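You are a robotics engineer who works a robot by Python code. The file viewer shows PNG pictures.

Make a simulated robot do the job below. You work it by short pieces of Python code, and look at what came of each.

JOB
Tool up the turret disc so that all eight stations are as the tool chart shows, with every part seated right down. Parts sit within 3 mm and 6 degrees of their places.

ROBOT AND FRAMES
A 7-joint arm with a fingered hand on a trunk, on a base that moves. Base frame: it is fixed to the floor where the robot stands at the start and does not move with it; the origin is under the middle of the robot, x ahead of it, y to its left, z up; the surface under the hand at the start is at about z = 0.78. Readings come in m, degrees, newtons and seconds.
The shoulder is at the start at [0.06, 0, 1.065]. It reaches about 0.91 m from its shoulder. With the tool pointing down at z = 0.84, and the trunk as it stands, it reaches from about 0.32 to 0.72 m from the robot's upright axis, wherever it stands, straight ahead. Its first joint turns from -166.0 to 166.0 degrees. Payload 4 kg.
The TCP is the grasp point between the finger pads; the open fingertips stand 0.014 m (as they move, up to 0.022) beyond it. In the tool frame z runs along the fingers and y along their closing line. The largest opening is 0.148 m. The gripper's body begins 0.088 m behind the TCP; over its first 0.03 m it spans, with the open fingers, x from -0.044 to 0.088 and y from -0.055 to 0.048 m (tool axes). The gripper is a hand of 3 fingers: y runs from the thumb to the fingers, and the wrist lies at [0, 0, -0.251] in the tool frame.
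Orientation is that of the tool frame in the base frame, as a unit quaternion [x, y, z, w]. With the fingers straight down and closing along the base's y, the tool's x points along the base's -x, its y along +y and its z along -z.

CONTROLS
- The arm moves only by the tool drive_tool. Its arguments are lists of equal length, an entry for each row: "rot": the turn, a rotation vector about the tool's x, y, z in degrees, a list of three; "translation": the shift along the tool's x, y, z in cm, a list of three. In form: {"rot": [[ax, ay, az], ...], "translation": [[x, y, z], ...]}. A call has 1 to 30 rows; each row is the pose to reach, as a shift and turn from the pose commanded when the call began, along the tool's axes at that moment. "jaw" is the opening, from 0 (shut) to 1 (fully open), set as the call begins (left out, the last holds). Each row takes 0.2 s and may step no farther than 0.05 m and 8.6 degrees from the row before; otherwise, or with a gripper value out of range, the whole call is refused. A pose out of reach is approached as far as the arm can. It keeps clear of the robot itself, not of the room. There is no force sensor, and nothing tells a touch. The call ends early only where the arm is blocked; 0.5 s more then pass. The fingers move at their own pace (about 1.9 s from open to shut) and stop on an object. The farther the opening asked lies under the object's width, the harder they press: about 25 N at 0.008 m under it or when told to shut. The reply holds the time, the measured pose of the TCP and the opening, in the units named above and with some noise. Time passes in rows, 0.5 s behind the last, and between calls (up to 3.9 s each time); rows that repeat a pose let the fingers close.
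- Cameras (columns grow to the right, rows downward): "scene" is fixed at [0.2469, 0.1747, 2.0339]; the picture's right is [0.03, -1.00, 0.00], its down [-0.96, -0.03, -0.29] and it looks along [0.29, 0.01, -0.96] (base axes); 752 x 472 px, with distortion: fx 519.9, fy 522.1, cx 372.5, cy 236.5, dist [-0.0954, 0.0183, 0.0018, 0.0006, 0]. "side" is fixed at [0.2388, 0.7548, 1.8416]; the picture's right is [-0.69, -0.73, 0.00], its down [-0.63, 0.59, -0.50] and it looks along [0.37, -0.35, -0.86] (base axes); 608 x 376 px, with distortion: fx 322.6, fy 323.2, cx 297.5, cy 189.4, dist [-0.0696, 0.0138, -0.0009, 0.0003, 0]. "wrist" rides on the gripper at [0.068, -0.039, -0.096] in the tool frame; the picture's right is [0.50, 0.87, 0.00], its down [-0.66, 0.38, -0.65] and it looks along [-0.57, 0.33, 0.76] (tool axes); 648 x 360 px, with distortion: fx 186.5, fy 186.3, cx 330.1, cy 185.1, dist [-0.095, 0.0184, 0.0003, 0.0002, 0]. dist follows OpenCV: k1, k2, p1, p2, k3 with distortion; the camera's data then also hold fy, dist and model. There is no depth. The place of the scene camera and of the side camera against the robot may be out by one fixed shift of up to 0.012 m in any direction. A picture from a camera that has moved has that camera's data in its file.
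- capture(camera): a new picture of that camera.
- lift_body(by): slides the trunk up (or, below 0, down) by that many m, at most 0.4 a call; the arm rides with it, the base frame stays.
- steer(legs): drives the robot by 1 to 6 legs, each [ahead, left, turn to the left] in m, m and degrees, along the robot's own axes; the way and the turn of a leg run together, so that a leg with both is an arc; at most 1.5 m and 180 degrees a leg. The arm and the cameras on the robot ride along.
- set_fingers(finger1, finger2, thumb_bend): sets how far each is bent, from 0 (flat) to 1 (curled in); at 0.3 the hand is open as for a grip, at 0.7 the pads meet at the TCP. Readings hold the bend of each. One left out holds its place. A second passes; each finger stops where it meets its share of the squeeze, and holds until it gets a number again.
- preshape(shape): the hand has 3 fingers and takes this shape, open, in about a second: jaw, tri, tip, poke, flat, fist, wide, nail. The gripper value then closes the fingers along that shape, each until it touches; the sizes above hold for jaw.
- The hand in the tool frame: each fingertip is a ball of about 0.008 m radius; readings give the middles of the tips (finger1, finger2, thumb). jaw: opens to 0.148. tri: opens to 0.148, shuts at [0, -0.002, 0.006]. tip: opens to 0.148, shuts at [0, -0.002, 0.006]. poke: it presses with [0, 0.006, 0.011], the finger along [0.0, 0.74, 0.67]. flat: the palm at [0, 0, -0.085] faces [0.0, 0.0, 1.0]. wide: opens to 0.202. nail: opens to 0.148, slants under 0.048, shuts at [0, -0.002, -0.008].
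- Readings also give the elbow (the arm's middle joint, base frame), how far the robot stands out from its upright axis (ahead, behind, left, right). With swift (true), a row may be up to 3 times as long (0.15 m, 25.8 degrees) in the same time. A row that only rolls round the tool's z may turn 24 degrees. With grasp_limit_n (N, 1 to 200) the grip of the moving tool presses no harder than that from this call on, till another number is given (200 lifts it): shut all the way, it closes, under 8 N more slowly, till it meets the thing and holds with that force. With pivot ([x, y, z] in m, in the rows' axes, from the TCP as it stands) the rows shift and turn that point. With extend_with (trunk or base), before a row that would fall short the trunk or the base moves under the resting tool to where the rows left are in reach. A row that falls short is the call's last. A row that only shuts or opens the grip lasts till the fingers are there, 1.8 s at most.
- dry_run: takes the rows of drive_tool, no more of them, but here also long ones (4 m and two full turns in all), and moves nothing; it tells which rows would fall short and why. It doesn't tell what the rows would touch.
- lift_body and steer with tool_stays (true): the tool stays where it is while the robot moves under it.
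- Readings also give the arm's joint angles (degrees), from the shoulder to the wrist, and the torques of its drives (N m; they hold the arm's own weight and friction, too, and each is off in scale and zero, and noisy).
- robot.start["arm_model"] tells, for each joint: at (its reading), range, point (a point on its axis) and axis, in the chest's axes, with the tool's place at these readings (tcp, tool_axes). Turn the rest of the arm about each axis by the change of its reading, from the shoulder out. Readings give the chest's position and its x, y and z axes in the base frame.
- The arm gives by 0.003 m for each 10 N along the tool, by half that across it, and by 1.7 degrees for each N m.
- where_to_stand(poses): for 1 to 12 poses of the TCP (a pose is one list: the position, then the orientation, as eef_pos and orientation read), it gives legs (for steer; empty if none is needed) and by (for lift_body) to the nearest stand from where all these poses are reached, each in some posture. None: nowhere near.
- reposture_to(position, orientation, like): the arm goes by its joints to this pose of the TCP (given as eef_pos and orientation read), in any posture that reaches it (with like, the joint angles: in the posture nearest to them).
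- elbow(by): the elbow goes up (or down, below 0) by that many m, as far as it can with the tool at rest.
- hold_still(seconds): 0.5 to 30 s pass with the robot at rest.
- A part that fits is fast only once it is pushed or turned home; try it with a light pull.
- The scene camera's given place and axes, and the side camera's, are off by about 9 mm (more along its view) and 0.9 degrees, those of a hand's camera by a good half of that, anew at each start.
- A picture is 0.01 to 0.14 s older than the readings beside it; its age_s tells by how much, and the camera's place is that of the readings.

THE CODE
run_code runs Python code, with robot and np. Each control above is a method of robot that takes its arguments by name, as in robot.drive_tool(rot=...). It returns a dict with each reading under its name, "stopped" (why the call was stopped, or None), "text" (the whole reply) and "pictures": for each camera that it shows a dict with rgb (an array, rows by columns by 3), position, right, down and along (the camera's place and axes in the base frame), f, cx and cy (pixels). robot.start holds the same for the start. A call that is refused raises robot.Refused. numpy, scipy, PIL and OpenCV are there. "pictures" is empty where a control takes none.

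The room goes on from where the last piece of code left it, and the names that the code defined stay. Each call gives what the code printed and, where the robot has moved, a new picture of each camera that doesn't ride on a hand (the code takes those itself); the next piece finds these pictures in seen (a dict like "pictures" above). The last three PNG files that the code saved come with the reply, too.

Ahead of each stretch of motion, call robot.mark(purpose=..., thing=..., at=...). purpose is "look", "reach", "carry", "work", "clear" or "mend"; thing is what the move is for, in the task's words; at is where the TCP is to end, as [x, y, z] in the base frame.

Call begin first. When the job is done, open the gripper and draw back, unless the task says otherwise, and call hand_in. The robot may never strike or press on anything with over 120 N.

Request:
begin()

```text
The code runs in /workdir/runs/start0.
time: 0.0
eef_pos: [0.3952, 0.0301, 1.1084]
orientation: [0.001, 1.0, 0.0, -0.001]
opening: 0.1479
shape: jaw
bend: [0.3, 0.3, 0.3]
fingertips: [[0.0712, 0.0411, 0.0065], [-0.0711, 0.0402, 0.0063], [0.0003, -0.082, 0.0058]]
joint angles: [-1.8, -3.9, 3.1, 108.1, 0.2, 75.8, -85.1]
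joint torques: [0.45, -7.16, -0.46, -5.81, -0.11, -0.07, 0.06]
elbow: [0.0746, -0.0004, 1.402]
trunk travel left (down, up): [-0.5, 0.09]
robot x, y, heading: [0.0012, -0.0016, 0.2]
stands out: [0.477, 0.285, 0.328, 0.261]
chest position: [-0.0002, 0.0007, 1.0657]
chest axes: [[1.0, 0.0, 0.0], [0.0, 1.0, -0.0001], [0.0, 0.0001, 1.0]]
at 0 s; pictures: scene, side
```

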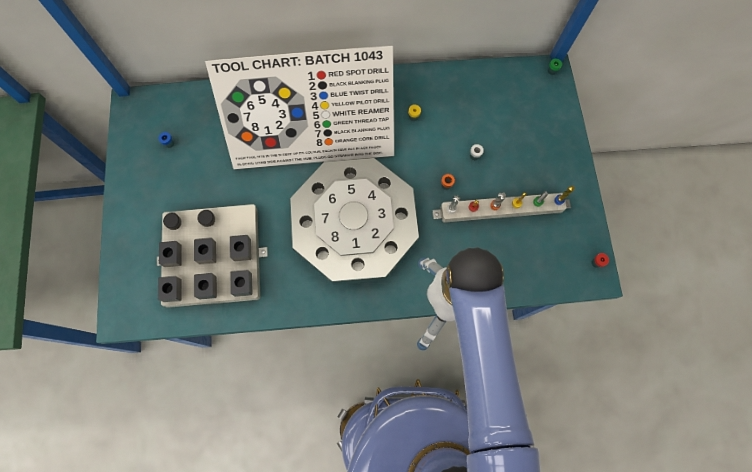

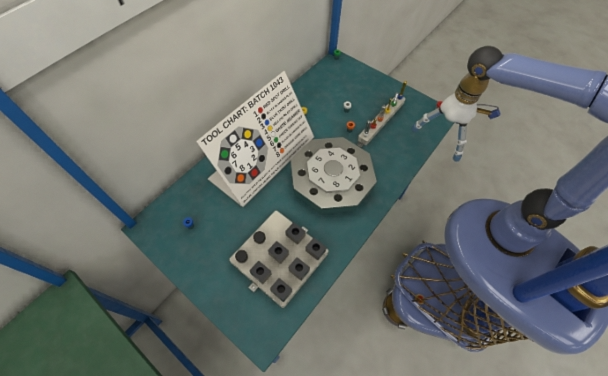

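```python
import numpy as np, cv2
from PIL import Image
print(robot.start.keys())
for k,v in robot.start.items():
    if k not in ('pictures','text'): print(k, v)
P=robot.start['pictures']
for k,v in P.items():
    print(k,{a:(b if a!='rgb' else b.shape) for a,b in v.items()})
sc=P['scene']['rgb']
def crop(img,x0,y0,x1,y1,s,name):
    c=cv2.resize(np.ascontiguousarray(img[y0:y1,x0:x1]),None,fx=s,fy=s,interpolation=cv2.INTER_CUBIC)
    Image.fromarray(c).save(name)
crop(sc,195,35,405,180,6,'a.png')
crop(sc,145,150,435,320,5,'b.png')
crop(sc,395,45,635,285,5,'c.png')
```

```text
dict_keys(['stopped', 'text', 'time', 'eef_pos', 'orientation', 'opening', 'shape', 'bend', 'fingertips', 'joint angles', 'joint torques', 'elbow', 'trunk travel left (down, up)', 'robot x, y, heading', 'stands out', 'chest position', 'chest axes', 'pictures', 'arm_model'])
stopped None
time 0.0
eef_pos [0.3952, 0.0301, 1.1084]
orientation [0.001, 1.0, 0.0, -0.001]
opening 0.1479
shape jaw
bend [0.3, 0.3, 0.3]
fingertips [[0.0712, 0.0411, 0.0065], [-0.0711, 0.0402, 0.0063], [0.0003, -0.082, 0.0058]]
joint angles [-1.8, -3.9, 3.1, 108.1, 0.2, 75.8, -85.1]
joint torques [0.45, -7.16, -0.46, -5.81, -0.11, -0.07, 0.06]
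elbow [0.0746, -0.0004, 1.402]
trunk travel left (down, up) [-0.5, 0.09]
robot x, y, heading [0.0012, -0.0016, 0.2]
stands out [0.477, 0.285, 0.328, 0.261]
chest position [-0.0002, 0.0007, 1.0657]
chest axes [[1.0, 0.0, 0.0], [0.0, 1.0, -0.0001], [0.0, 0.0001, 1.0]]
arm_model {'at': [-1.83, -3.89, 3.09, 108.09, 0.21, 75.79, -85.13], 'range': [[-164.0, 164.0], [-84.0, 118.0], [-147.0, 147.0], [2.0, 147.0], [-164.0, 164.0], [-115.0, 115.0], [-172.0, 172.0]], 'point': [[0.06, -0.0001, -0.1617], [0.06, -0.0001, 0.0002], [0.0531, -0.0003, 0.1009], [0.0735, 0.0023, 0.3385], [0.1823, 0.0117, 0.3485], [0.3948, 0.0298, 0.2945], [0.3948, 0.0297, 0.2245]], 'axis': [[0.0, 0.0001, -1.0], [-0.0319, 0.9995, 0.0001], [-0.0678, -0.0022, 0.9977], [-0.0856, 0.9963, -0.0036], [0.966, 0.0821, -0.2453], [-0.0847, 0.9964, 0.0], [0.0001, 0.0, -1.0]], 'slides': [False, False, False, False, False, False, False], 'tcp': [0.3948, 0.0297, 0.0439], 'tool_axes': [[-1.0, 0.0001, -0.0001], [0.0001, 1.0, 0.0], [0.0001, 0.0, -1.0]]}
scene {'position': array([0.2469, 0.1747, 2.0339]), 'right': array([ 0.0317, -0.9995,  0.    ]), 'down': array([-0.9568, -0.0304, -0.289 ]), 'along': array([ 0.2889,  0.0092, -0.9573]), 'f': 519.9, 'cx': 372.5, 'cy': 236.5, 'fy': 522.1, 'dist': array([-0.0954,  0.0183,  0.0018,  0.0006,  0.    ]), 'model': 'radial', 'age_s': 0.049, 'rgb': (472, 752, 3)}
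wrist {'position': array([ 0.3262, -0.0092,  1.205 ]), 'right': array([-4.998e-01,  8.662e-01,  4.000e-04]), 'down': array([0.6565, 0.3785, 0.6525]), 'along': array([ 0.565 ,  0.3264, -0.7578]), 'f': 186.5, 'cx': 330.1, 'cy': 185.1, 'fy': 186.3, 'dist': array([-0.095 ,  0.0184,  0.0003,  0.0002,  0.    ]), 'model': 'radial', 'age_s': 0.036, 'rgb': (360, 648, 3)}
side {'position': array([0.2388, 0.7548, 1.8416]), 'right': array([-0.6869, -0.7267,  0.    ]), 'down': array([-0.6279,  0.5936, -0.5034]), 'along': array([ 0.3658, -0.3458, -0.8641]), 'f': 322.6, 'cx': 297.5, 'cy': 189.4, 'fy': 323.2, 'dist': array([-0.0696,  0.0138, -0.0009,  0.0003,  0.    ]), 'model': 'radial', 'age_s': 0.052, 'rgb': (376, 608, 3)}
at 0 s; pictures: a.png, b.png, c.png
```

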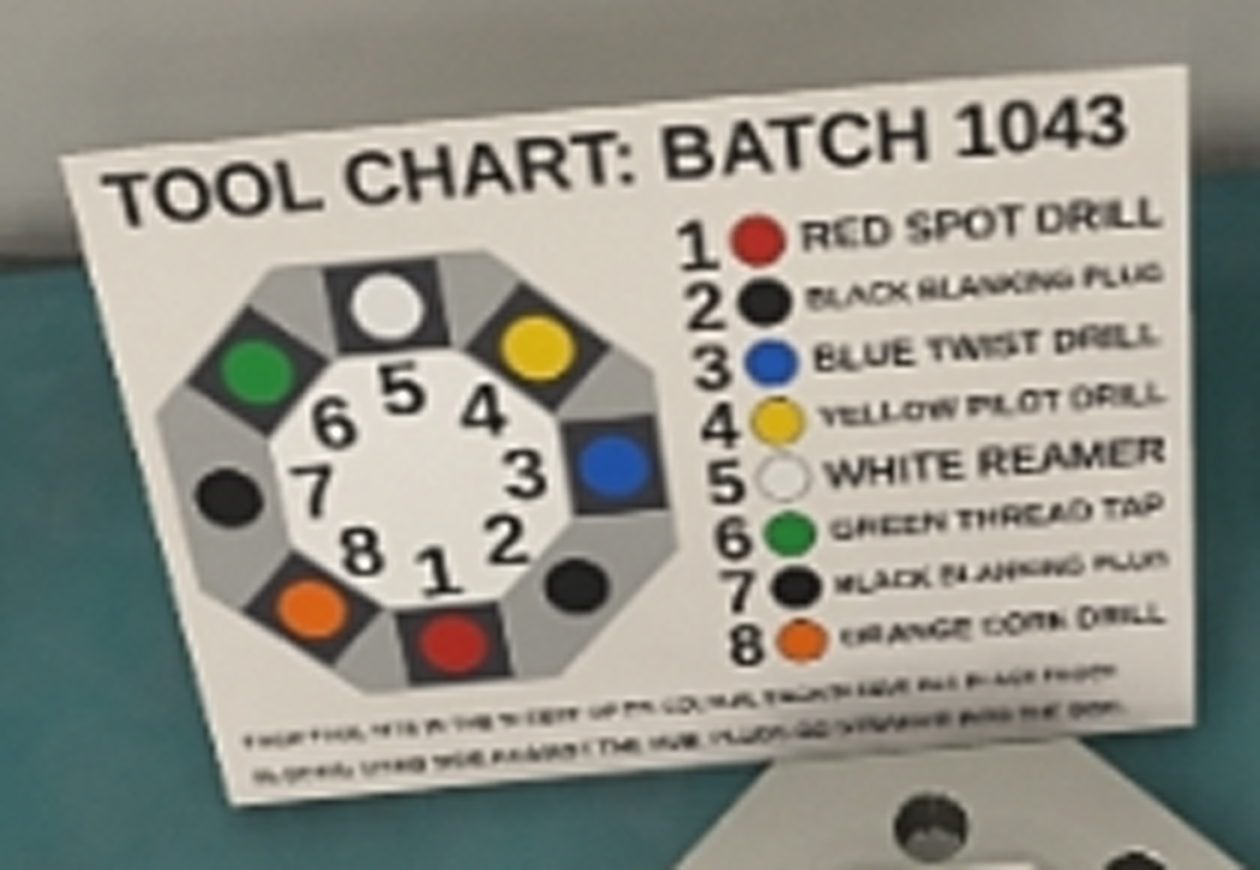

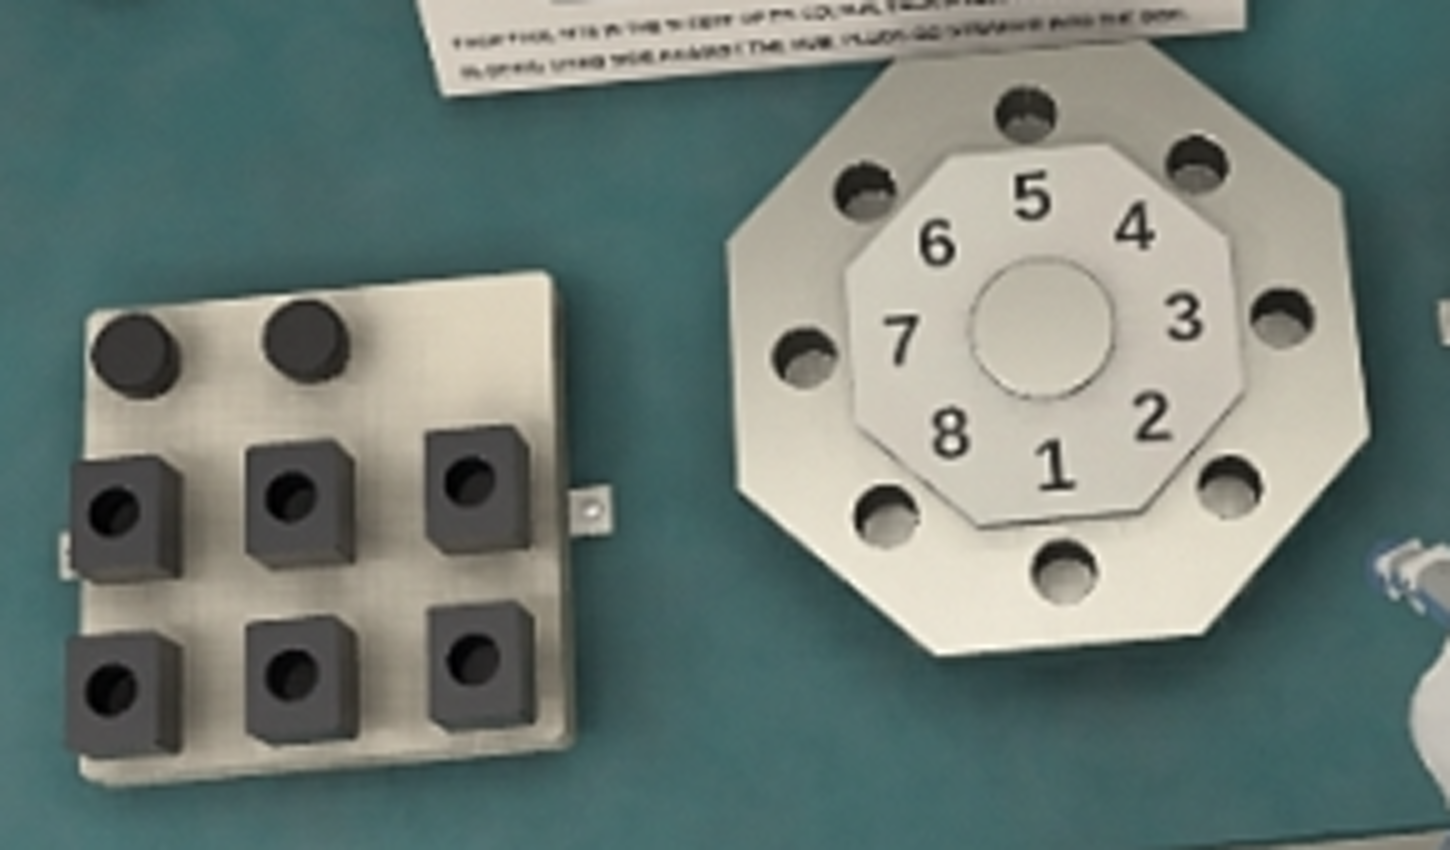

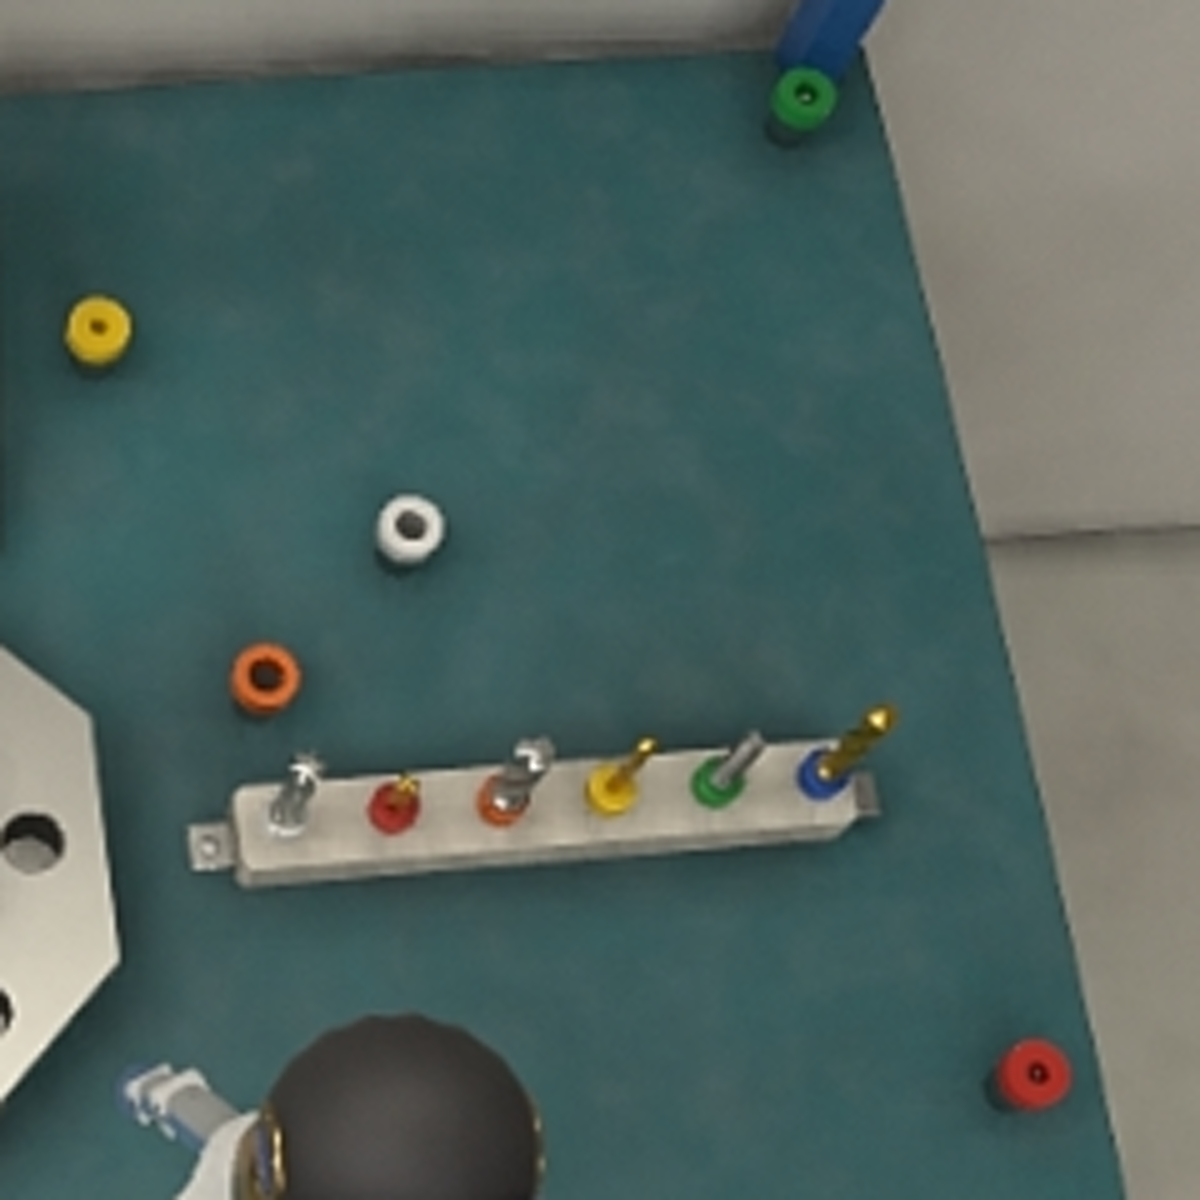

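```python
def cap(c):
    r=robot.capture(camera=c)
    return r['pictures'][c]
def avg(c,n=8):
    ps=[cap(c) for i in range(n)]
    p=dict(ps[-1]); p['rgb']=np.clip(np.mean([q['rgb'].astype(float) for q in ps],0)+.5,0,255).astype(np.uint8)
    for k in ('position','right','down','along'): p[k]=np.mean([q[k] for q in ps],0)
    return p
S0=avg('scene',12); D0=avg('side',12); W0=avg('wrist',8)
crop(W0['rgb'],0,0,648,360,2.2,'a.png')
crop(D0['rgb'],170,40,460,320,5,'b.png')
crop(S0['rgb'],225,140,400,175,9,'c.png')
r=robot.capture(camera='scene'); print(r['text'])
```

```text
taken
at 0 s; pictures: a.png, b.png, c.png
```

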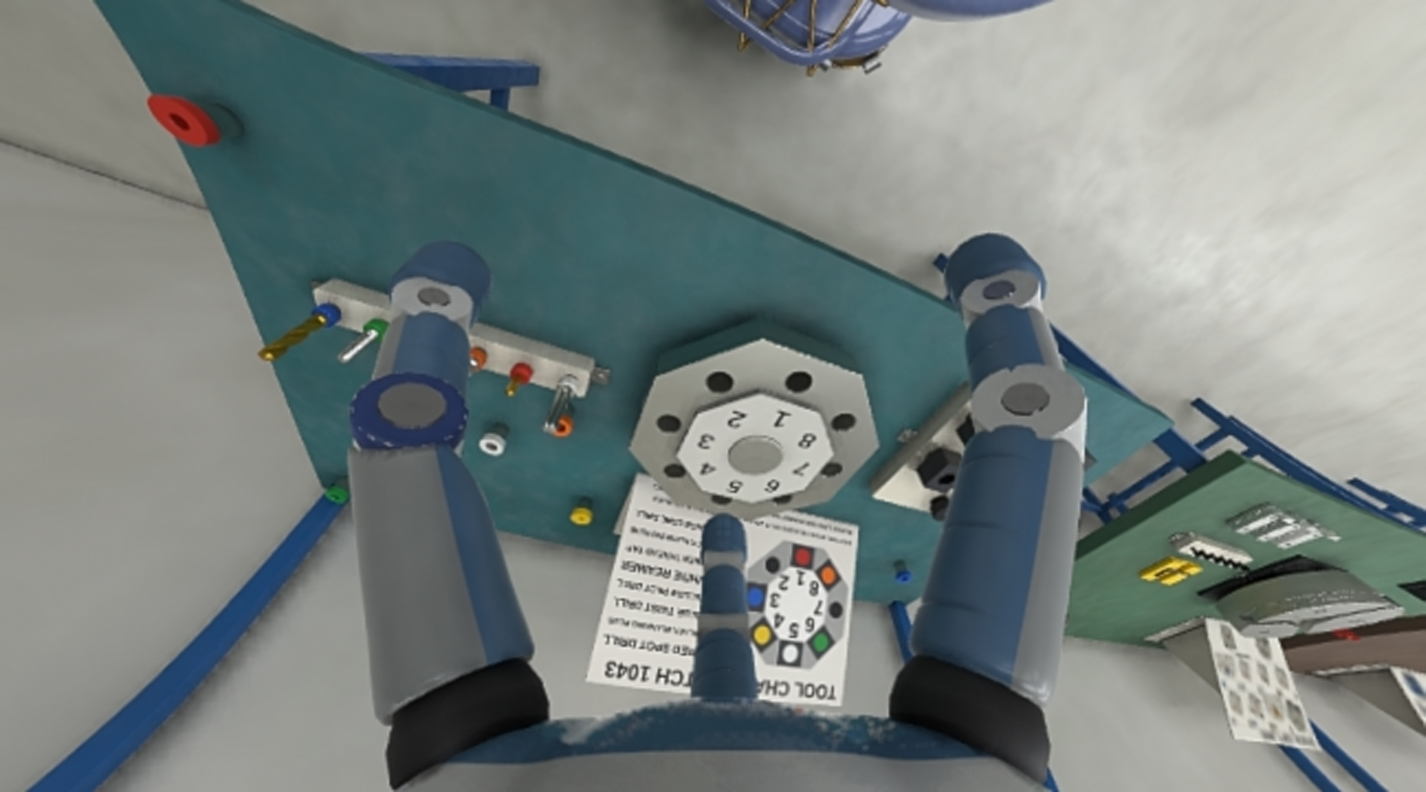

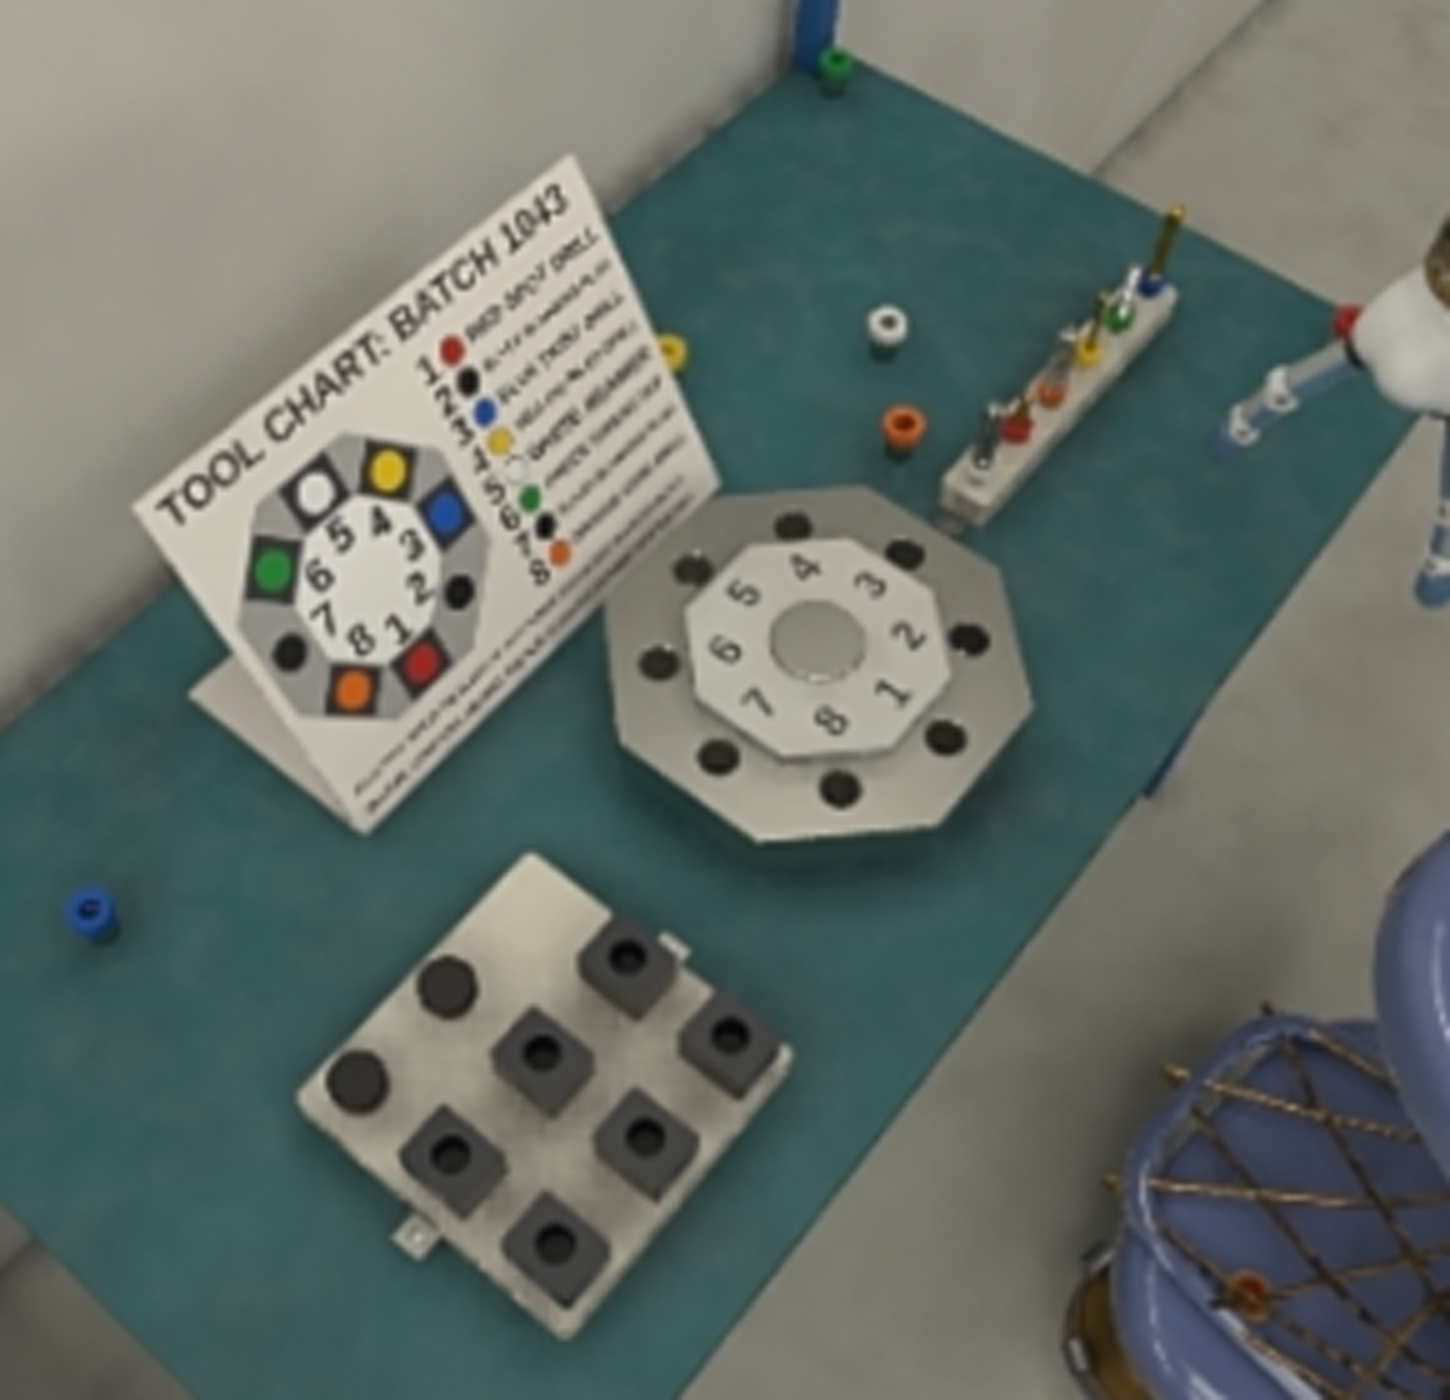

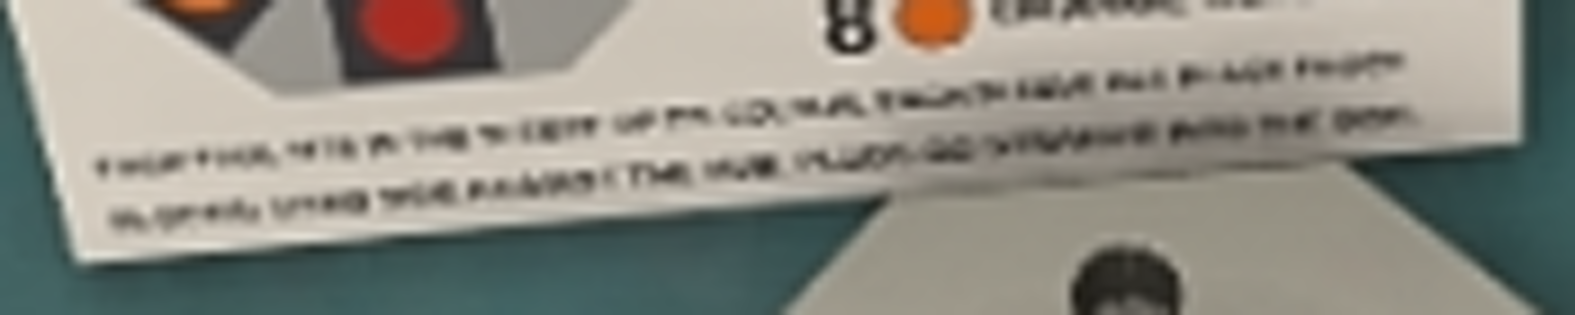

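```python
from scipy.spatial.transform import Rotation as Rot
from scipy.optimize import least_squares
def camR(p):
    R=np.array([p['right'],p['down'],p['along']],float)
    u,s,vt=np.linalg.svd(R); return u@vt
def K(p): return np.array([[p['f'],0,p['cx']],[0,p['fy'],p['cy']],[0,0,1.]])
def proj(p,X):
    X=np.atleast_2d(np.array(X,float)); c=(X-p['position'])@camR(p).T
    x=c[:,0]/c[:,2]; y=c[:,1]/c[:,2]; k1,k2,p1,p2,k3=p['dist']; r2=x*x+y*y
    f=1+k1*r2+k2*r2**2+k3*r2**3
    xd=x*f+2*p1*x*y+p2*(r2+2*x*x); yd=y*f+p1*(r2+2*y*y)+2*p2*x*y
    return np.c_[p['f']*xd+p['cx'],p['fy']*yd+p['cy']]
def rays(p,uv):
    uv=np.atleast_2d(np.array(uv,float))
    xd=(uv[:,0]-p['cx'])/p['f']; yd=(uv[:,1]-p['cy'])/p['fy']; x=xd.copy(); y=yd.copy()
    k1,k2,p1,p2,k3=p['dist']
    for i in range(60):
        r2=x*x+y*y; f=1+k1*r2+k2*r2**2+k3*r2**3
        x=(xd-2*p1*x*y-p2*(r2+2*x*x))/f; y=(yd-p1*(r2+2*y*y)-2*p2*x*y)/f
    d=np.c_[x,y,np.ones(len(x))]@camR(p)
    return d/np.linalg.norm(d,axis=1)[:,None]
def onz(p,uv,z):
    d=rays(p,uv); t=(z-p['position'][2])/d[:,2]; return p['position']+d*t[:,None]
def tri(obs):
    A=np.zeros((3,3)); b=np.zeros(3)
    for p,uv in obs:
        d=rays(p,uv)[0]; M=np.eye(3)-np.outer(d,d); A+=M; b+=M@p['position']
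    X=np.linalg.solve(A,b)
    return X,[np.round(proj(p,X)[0]-uv,1).tolist() for p,uv in obs]
def uncrop(x0,y0,s): return lambda u,v: np.array([x0+(u+.5)/s-.5,y0+(v+.5)/s-.5])
sb=uncrop(145,150,5); sc_=uncrop(395,45,5); db=uncrop(170,40,5); wa=uncrop(0,0,2.2)
pts={
'h1':[(S0,sb(1064,571)),(D0,db(945,737)),(W0,wa(799,381))],
'h2':[(S0,sb(1230,486)),(D0,db(968,639)),(W0,wa(719,382))],
'h3':[(S0,sb(1282,318)),(D0,db(904,553)),(W0,wa(670,423))],
'h4':[(S0,sb(1197,164)),(D0,db(793,526)),(W0,wa(673,470))],
'h5':[(S0,sb(1025,114)),(D0,db(692,570))],
'h6':[(S0,sb(864,191)),(D0,db(658,663))],
'h7':[(S0,sb(804,356)),(D0,db(718,757)),(W0,wa(833,469))],
'h8':[(S0,sb(886,516)),(D0,db(840,789)),(W0,wa(843,422))],
'cap':[(S0,sb(1043,328)),(D0,db(817,640)),(W0,wa(755,454))],
'b1':[(S0,sb(470,481)),(D0,db(627,958))],
'b2':[(S0,sb(474,659)),(D0,db(730,1036))],
'b3':[(S0,sb(291,496)),(D0,db(541,1053))],
'b4':[(S0,sb(292,674)),(D0,db(645,1138))],
'b5':[(S0,sb(114,511)),(D0,db(450,1155))],
'b6':[(S0,sb(111,690)),(D0,db(554,1245))],
'p1':[(S0,sb(304,338)),(D0,db(447,985))],
'p2':[(S0,sb(132,353)),(D0,db(356,1080))],
'white':[(S0,sc_(411,525)),(D0,db(887,322)),(W0,wa(491,446))],
'orange':[(S0,sc_(266,676)),(D0,db(903,423))],
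'green':[(S0,sc_(806,95)),(D0,db(836,61)),(W0,wa(336,495))],
'yellow':[(S0,sc_(99,327)),(D0,db(668,351)),(W0,wa(581,517))],
'red':[(S0,sc_(1037,1073)),(W0,wa(178,120))],
'blue':[(S0,np.array([165.5,138.])),(D0,db(89,910)),(W0,wa(904,577))],
'bluetip':[(S0,sc_(880,716)),(D0,db(1177,211)),(W0,wa(263,356))],
'chartTL':[(S0,uncrop(195,35,6)(60,157)),(D0,db(132,507)),(W0,wa(842,706))],
'chartTR':[(S0,uncrop(195,35,6)(1187,66)),(D0,db(572,153)),(W0,wa(586,683))],
'chartBL':[(S0,uncrop(195,35,6)(231,806)),(D0,db(366,835)),(W0,wa(859,523))],
'chartBR':[(S0,uncrop(195,35,6)(1195,724)),(D0,db(721,487)),(W0,wa(637,474))],
}
np.set_printoptions(precision=4,suppress=True,linewidth=160)
for k,o in pts.items():
    X,e=tri(o); print(k,X,e, tri(o[:2])[0])
for uv in [(97,343),(622,296),(568,54),(112,86)]: print(onz(S0,uv,0.78))
```

```text
h1 [0.5237 0.2027 0.8511] [[6.9, 5.5], [-3.6, 0.2], [2.3, 3.5]] [0.5143 0.2169 0.8951]
h2 [0.5667 0.1267 0.8534] [[6.6, 5.3], [-3.3, -0.0], [2.5, 3.4]] [0.5566 0.143  0.8942]
h3 [0.6499 0.1045 0.8552] [[6.2, 5.4], [-3.0, 0.4], [1.5, 3.6]] [0.6376 0.1206 0.8962]
h4 [0.7291 0.1457 0.8513] [[6.6, 5.4], [-3.3, 0.3], [1.6, 3.1]] [0.712  0.1616 0.8959]
h5 [0.7353 0.2437 0.8948] [[0.4, 4.8], [-2.2, -2.2]] [0.7353 0.2437 0.8948]
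h6 [0.6939 0.3178 0.8948] [[0.4, 4.9], [-2.3, -2.3]] [0.6939 0.3178 0.8948]
h7 [0.6244 0.3324 0.8485] [[6.4, 5.9], [-3.8, 0.4], [1.0, 3.2]] [0.6113 0.3406 0.8943]
h8 [0.5481 0.2876 0.8483] [[6.9, 5.5], [-3.9, 0.1], [2.0, 3.0]] [0.5369 0.2985 0.8942]
cap [0.6384 0.2166 0.8626] [[6.9, 5.5], [-3.6, 0.5], [1.6, 3.5]] [0.6242 0.2302 0.9088]
b1 [0.5447 0.4882 0.9011] [[0.2, 5.3], [-2.7, -2.7]] [0.5447 0.4882 0.9011]
b2 [0.4629 0.4779 0.9025] [[-0.0, 5.3], [-2.7, -2.8]] [0.4629 0.4779 0.9025]
b3 [0.5347 0.5696 0.9026] [[0.2, 5.3], [-2.8, -2.8]] [0.5347 0.5696 0.9026]
b4 [0.4529 0.5597 0.9023] [[-0.1, 5.5], [-2.9, -3.0]] [0.4529 0.5597 0.9023]
b5 [0.5245 0.6512 0.903 ] [[0.1, 5.4], [-2.9, -3.0]] [0.5245 0.6512 0.903 ]
b6 [0.4427 0.6414 0.903 ] [[-0.1, 5.4], [-2.9, -3.1]] [0.4427 0.6414 0.903 ]
p1 [0.616  0.5794 0.8833] [[0.4, 5.4], [-2.8, -2.8]] [0.616  0.5794 0.8833]
p2 [0.6062 0.6614 0.8839] [[0.4, 5.3], [-2.8, -2.9]] [0.6062 0.6614 0.8839]
white [ 0.8345 -0.086   0.8328] [[5.2, 5.4], [-2.6, 0.3], [0.8, 3.1]] [ 0.8178 -0.0655  0.8716]
orange [0.735  0.0075 0.871 ] [[0.3, 4.4], [-1.9, -1.9]] [0.735  0.0075 0.871 ]
green [ 1.1051 -0.3117  0.8324] [[3.9, 5.1], [-2.5, 0.5], [-0.5, 2.4]] [ 1.0798 -0.2862  0.8712]
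yellow [0.9451 0.0723 0.8263] [[5.5, 5.8], [-3.2, 0.3], [0.4, 2.7]] [0.9215 0.0889 0.8707]
red [ 0.5609 -0.3727  0.841 ] [[2.1, 2.9], [5.5, 6.4]] [ 0.5609 -0.3727  0.841 ]
blue [0.8539 0.7267 0.8115] [[5.9, 6.0], [-4.1, 0.7], [-0.1, 2.3]] [0.8318 0.718  0.8607]
bluetip [ 0.6993 -0.2791  0.9273] [[4.0, 5.8], [-2.3, 0.4], [0.4, 4.4]] [ 0.6908 -0.2589  0.9556]
chartTL [0.9295 0.5605 1.0481] [[6.1, 6.3], [-4.5, 0.7], [-0.1, 3.0]] [0.9073 0.5578 1.0829]
chartTR [0.9764 0.1424 1.0543] [[4.9, 5.4], [-3.4, 0.5], [-0.3, 3.0]] [0.9549 0.1527 1.0848]
chartBL [0.7813 0.5413 0.7803] [[6.7, 6.6], [-4.1, 0.9], [0.1, 3.1]] [0.7595 0.5404 0.8383]
chartBR [0.828  0.1229 0.7951] [[5.7, 5.7], [-3.2, -0.2], [1.2, 2.4]] [0.8093 0.138  0.8373]
[[0.3342 0.8513 0.78  ]]
[[ 0.4916 -0.4386  0.78  ]]
[[ 1.1945 -0.3624  0.78  ]]
[[1.0509 0.9474 0.78  ]]
at 0 s; pictures: none, as the robot has not moved
```

```python
ps=[cap('wrist') for i in range(10)]
print(np.array([p['position'] for p in ps]).std(0), np.array([p['along'] for p in ps]).std(0))
print([p['position'] for p in ps[:3]])
r=robot.capture(camera='wrist'); print(r.keys())
print(ps[0].keys())
Rt=Rot.from_quat(robot.start['orientation']).as_matrix(); pt=np.array(robot.start['eef_pos'])
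tips=pt+np.array(robot.start['fingertips'])@Rt.T
def mark(img,x0,y0,x1,y1,s,pts,name=None,col=(255,0,0)):
    c=cv2.resize(np.ascontiguousarray(img[y0:y1,x0:x1]),None,fx=s,fy=s,interpolation=cv2.INTER_CUBIC)
    for u,v in pts:
        cv2.drawMarker(c,(int(round((u-x0+.5)*s-.5)),int(round((v-y0+.5)*s-.5))),col,cv2.MARKER_CROSS,9,1)
    if name: Image.fromarray(c).save(name)
    return c
mark(S0['rgb'],400,240,520,360,9,proj(S0,tips),'a.png')
mark(D0['rgb'],400,70,520,180,9,proj(D0,tips),'b.png')
mark(W0['rgb'],150,90,510,290,4,proj(W0,tips),'c.png')
print(proj(W0,tips))
```

```text
[0. 0. 0.] [0. 0. 0.]
[array([ 0.3262, -0.0092,  1.205 ]), array([ 0.3262, -0.0092,  1.205 ]), array([ 0.3262, -0.0092,  1.205 ])]
dict_keys(['stopped', 'text', 'taken', 'pictures'])
dict_keys(['position', 'right', 'down', 'along', 'f', 'cx', 'cy', 'fy', 'dist', 'model', 'age_s', 'rgb'])
[[451.644  119.8061]
 [328.7294 240.4035]
 [207.1011 119.6312]]
at 0 s; pictures: a.png, b.png, c.png
```

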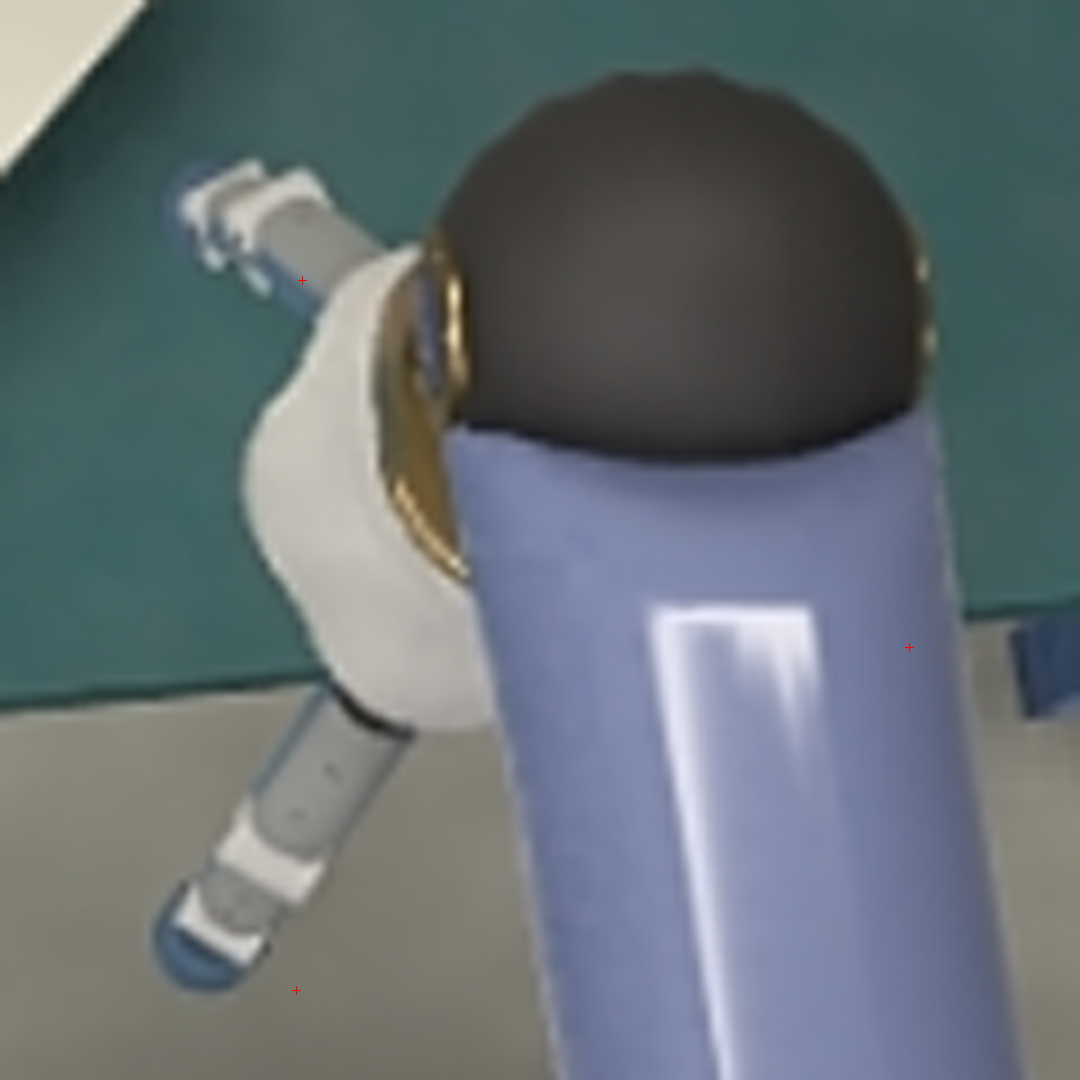

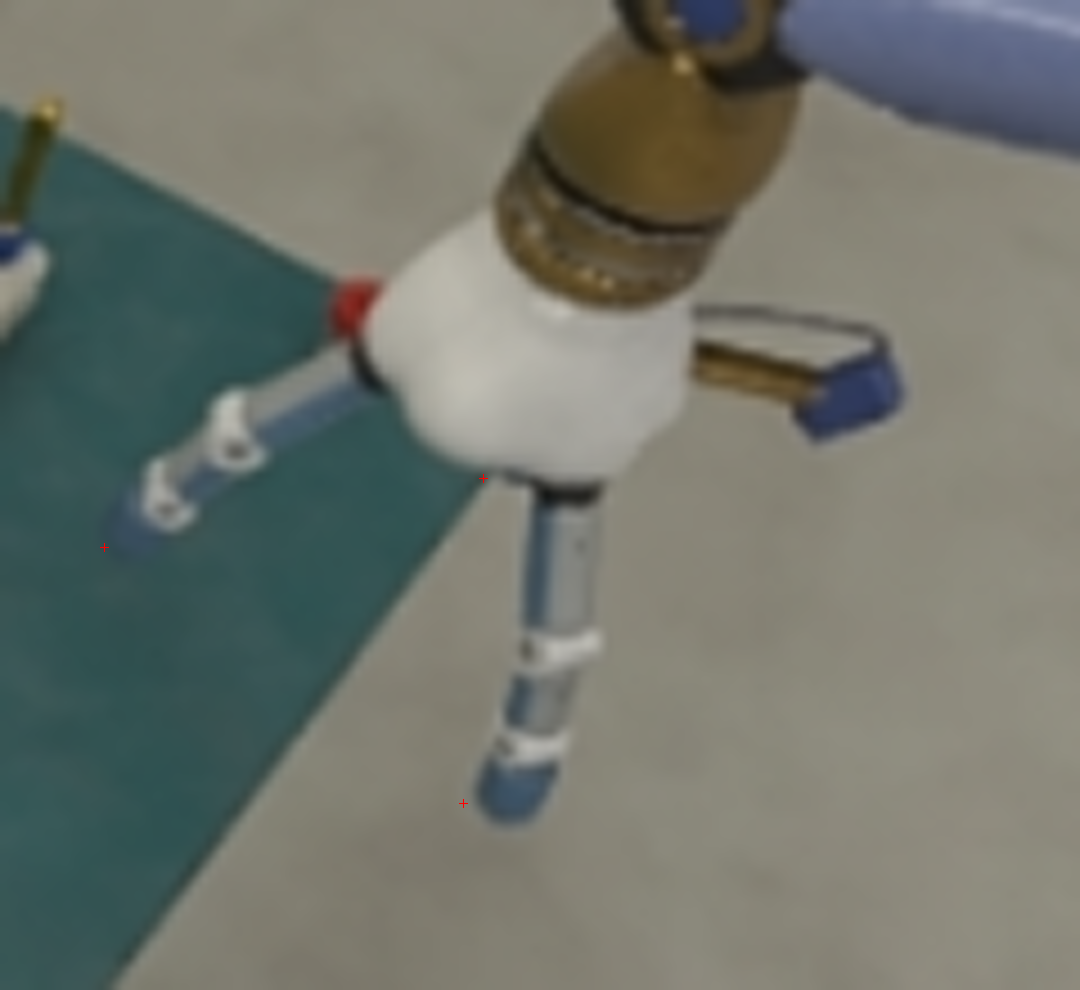

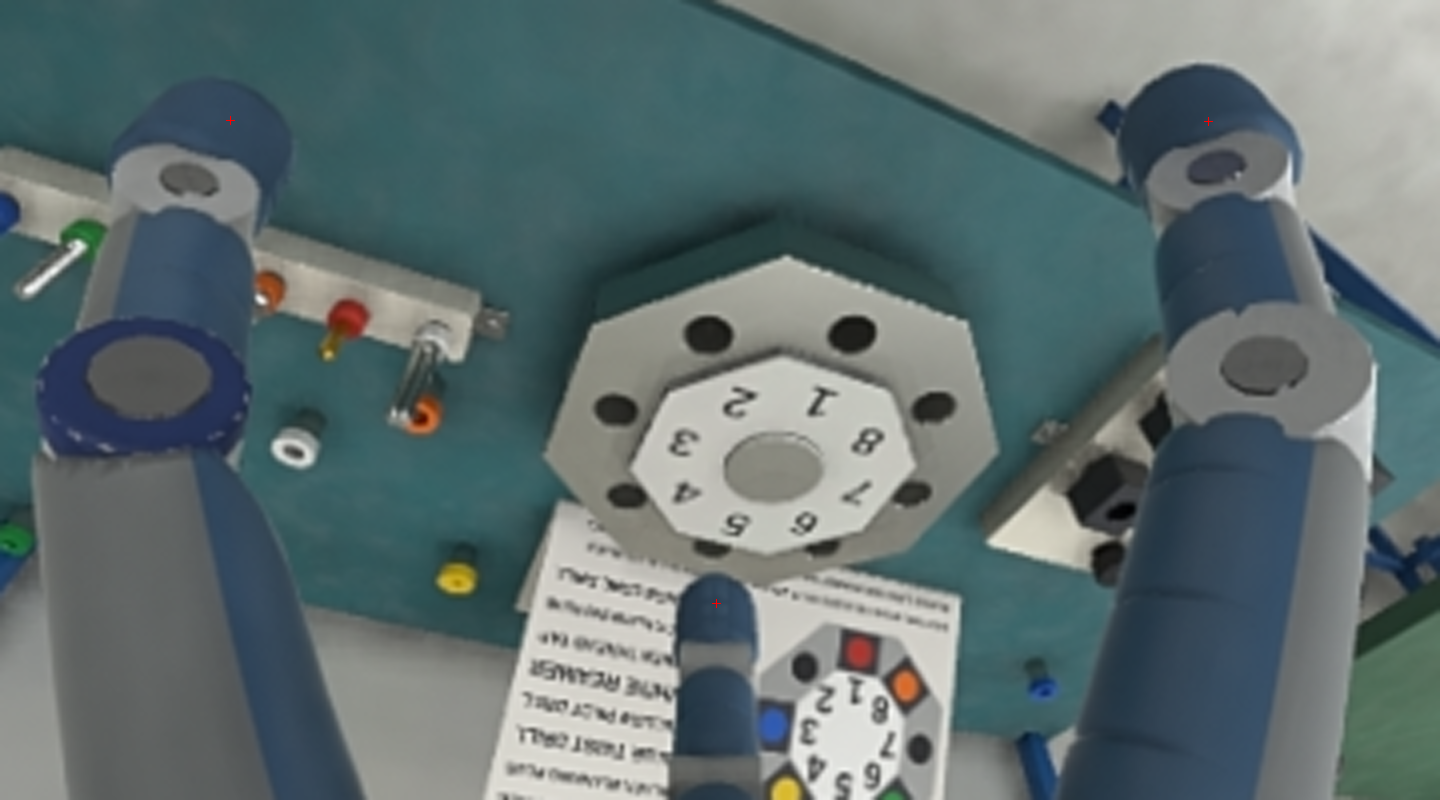

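```python
# nominal wrist mount from the start data
Rn0=camR(W0)            # rows = cam axes in base
CAM_R=Rn0@Rt            # rows = cam axes in tool
CAM_T=Rt.T@(W0['position']-pt)
print(CAM_R,CAM_T)
def corr(p,c):
    # c: 3 shift (cam axes, m), 3 rot (cam axes, rad)
    q=dict(p); R=camR(p)
    q['position']=p['position']+R.T@c[:3]
    R2=Rot.from_rotvec(c[3:6]).as_matrix()@R
    q['right'],q['down'],q['along']=R2
    return q
S0['cam']='scene';D0['cam']='side';W0['cam']='wrist'
obs=[]  # (view, name, uv, sigma)
for k,o in pts.items():
    for p,uv in o: obs.append((p,k,np.array(uv),0.4))
fa=uncrop(400,240,9); fb=uncrop(400,70,9); fc=uncrop(150,90,4)
known=[(S0,tips[1],fa(205,205),1.2),(S0,tips[0],fa(207,940),0.7),(D0,tips[1],fb(135,520),1.),(D0,tips[0],fb(512,790),.6),
       (W0,tips[2],fc(205,150),3),(W0,tips[1],fc(716,612),1.2),(W0,tips[0],fc(1207,130),3)]
names=list(pts)
def run():
    X0=np.array([tri(pts[k])[0] for k in names])
    def res(x):
        C={'scene':x[:6],'side':x[6:12],'wrist':x[12:18]}; X=x[18:].reshape(-1,3); r=[]
        V={id(p):corr(p,C[p['cam']]) for p in (S0,D0,W0)}
        for p,k,uv,s in obs: r+=list((proj(V[id(p)],X[names.index(k)])[0]-uv)/s)
        for p,Xk,uv,s in known: r+=list((proj(V[id(p)],Xk)[0]-uv)/s)
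        r+=list(x[:3]/.009)+list(x[3:6]/.011)+list(x[6:9]/.009)+list(x[9:12]/.011)+list(x[12:15]/.003)+list(x[15:18]/.006)
        for g in (['h%d'%i for i in range(1,9)],['b%d'%i for i in range(1,7)],['white','orange','green','yellow','red','blue'],['p1','p2'],['chartTL','chartTR'],['chartBL','chartBR']):
            z=np.array([X[names.index(k),2] for k in g]); r+=list((z-z.mean())/.0005)
        return np.array(r)
    s=least_squares(res,np.r_[np.zeros(18),X0.ravel()],loss='soft_l1')
    return s
s=run(); print(s.cost); print(s.x[:18].reshape(3,6))
X=s.x[18:].reshape(-1,3); PT=dict(zip(names,X))
for k in names: print(k,PT[k])
CC={'scene':s.x[:6],'side':s.x[6:12],'wrist':s.x[12:18]}
Sc=corr(S0,CC['scene'])
for uv in [(97,343),(622,296),(568,54),(112,86)]: print(onz(Sc,uv,0.78))
print(np.round(s.fun[:len(obs)*2+14],1))
```

```text
[[ 0.5015  0.8651  0.0006]
 [-0.6544  0.3798 -0.6538]
 [-0.5659  0.3275  0.7567]] [ 0.0691 -0.0394 -0.0965]
21.204570915362602
[[ 0.013   0.0005  0.0047  0.0123 -0.005   0.0046]
 [-0.0039  0.0004  0.0103  0.0029  0.0062 -0.0021]
 [ 0.0008 -0.0032  0.0009  0.0059 -0.0018 -0.0125]]
h1 [0.5237 0.1997 0.84  ]
h2 [0.5679 0.1229 0.84  ]
h3 [0.6522 0.1002 0.8401]
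h4 [0.7302 0.1422 0.8399]
h5 [0.7536 0.2287 0.84  ]
h6 [0.7103 0.3056 0.84  ]
h7 [0.6241 0.3293 0.8401]
h8 [0.5475 0.2846 0.84  ]
cap [0.6389 0.2136 0.8517]
b1 [0.5549 0.4823 0.8474]
b2 [0.47   0.4714 0.8474]
b3 [0.5446 0.5672 0.8474]
b4 [0.4594 0.5565 0.8474]
b5 [0.534  0.6522 0.8474]
b6 [0.4487 0.6417 0.8474]
p1 [0.6288 0.5775 0.8286]
p2 [0.6185 0.6628 0.8286]
white [ 0.8426 -0.0948  0.8108]
orange [ 0.7555 -0.0188  0.8107]
green [ 1.1158 -0.3241  0.8106]
yellow [0.95   0.0676 0.8107]
red [ 0.5633 -0.3989  0.8106]
blue [0.8493 0.7205 0.8106]
bluetip [ 0.7107 -0.2986  0.8995]
chartTL [0.9265 0.5551 1.0438]
chartTR [0.9778 0.1372 1.0439]
chartBL [0.7783 0.5374 0.78  ]
chartBR [0.8316 0.1186 0.7801]
[[0.3176 0.8252 0.78  ]]
[[ 0.4789 -0.4573  0.78  ]]
[[ 1.1729 -0.3754  0.78  ]]
[[1.0227 0.9169 0.78  ]]
[-0.2 -0.   0.2  0.1 -0.2  0.  -0.2 -0.3  0.4 -0.4  0.2 -0.2 -0.5 -0.1  0.3  0.9 -0.9  0.   0.8 -0.   0.1 -0.   1.1  0.7  0.1 -0.1  0.   0.3  0.1 -0.2  0.1
  0.4 -0.3  0.4 -0.1  0.2 -1.1  0.1  0.  -0.4 -0.  -0.5  0.5 -0.5  0.6  0.  -0.2  0.9  0.1  0.5 -0.1  0.2 -0.1 -0.2  0.   0.1 -0.2 -0.1  0.2  0.  -0.2  0.2
 -0.1  0.3 -0.2 -0.4  0.1  0.1 -0.2  0.  -0.1  0.   0.1 -0.1  0.   0.1 -0.1 -0.1 -0.  -0.1  0.1  0.1  0.1 -0.2 -0.3  0.4 -0.1 -0.4  0.2 -0.1 -0.1  0.6 -0.2
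  0.2  0.  -0.1 -0.3  0.6  0.3  0.4 -1.1  0.3 -0.1  0.1 -0.6 -0.3 -0.2 -0.1 -0.6 -0.6  1.3 -0.   0.1 -0.1  0.7  0.3  0.4 -0.8  0.8  0.2  0.1 -0.1  0.1 -0.1
  0.4  0.3 -0.8 -0.1  0.3 -0.3 -0.5 -1.   0.5  0.5 -0.4  0.2  0.   3.4 -0.   0.2 -0.7 -1.1  0.2 -1.   1.   1.7 -0.6 -0.9  1.2  0.9 -0.1 -0.5  0.8 -0.7 -0.2
  0.1 -0.2 -0. ]
at 0 s; pictures: none, as the robot has not moved
```

```python
def ortho(p,cx,cy,z,half,res=0.0002,name=None,ang=0,grid=0.01,halfy=None):
    # image up = +x (rotated by ang), right = -y
    n=int(round(2*half/res)); m=n if halfy is None else int(round(2*halfy/res))
    a=(np.arange(n)-(n-1)/2)*res; b=(np.arange(m)-(m-1)/2)*res
    B,A=np.meshgrid(b,a); ca,sa=np.cos(np.radians(ang)),np.sin(np.radians(ang))
    dx,dy=-A,-B
    X=np.c_[(cx+ca*dx-sa*dy).ravel(),(cy+sa*dx+ca*dy).ravel(),np.full(A.size,z)]
    uv=proj(p,X).astype(np.float32)
    bad=((X-p['position'])@camR(p)[2])<0.01
    uv[bad]=-10
    im=cv2.remap(p['rgb'],uv[:,0].reshape(A.shape),uv[:,1].reshape(A.shape),cv2.INTER_CUBIC)
    if grid:
        for i in np.arange(-int(half/grid),int(half/grid)+1):
            for j in np.arange(-int((halfy or half)/grid),int((halfy or half)/grid)+1):
                cv2.circle(im,(int(round((m-1)/2+j*grid/res)),int(round((n-1)/2+i*grid/res))),2 if (i or j) else 4,(255,0,0),-1)
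    if name: Image.fromarray(im).save(name)
    return im
def gam(im,g=0.6): return (255*(im/255.)**g).astype(np.uint8)
Dc=corr(D0,CC['side']); Wc=corr(W0,CC['wrist'])
Image.fromarray(gam(ortho(Sc,*PT['b3'][:2],0.8474,0.14,0.00025,ang=7.1))).save('a.png')
Image.fromarray(gam(ortho(Sc,*PT['cap'][:2],0.84,0.17,0.0003,ang=7.1))).save('b.png')
crop(W0['rgb'],55,30,300,260,6,'c.png')
```

```text
at 0 s; pictures: a.png, b.png, c.png
```

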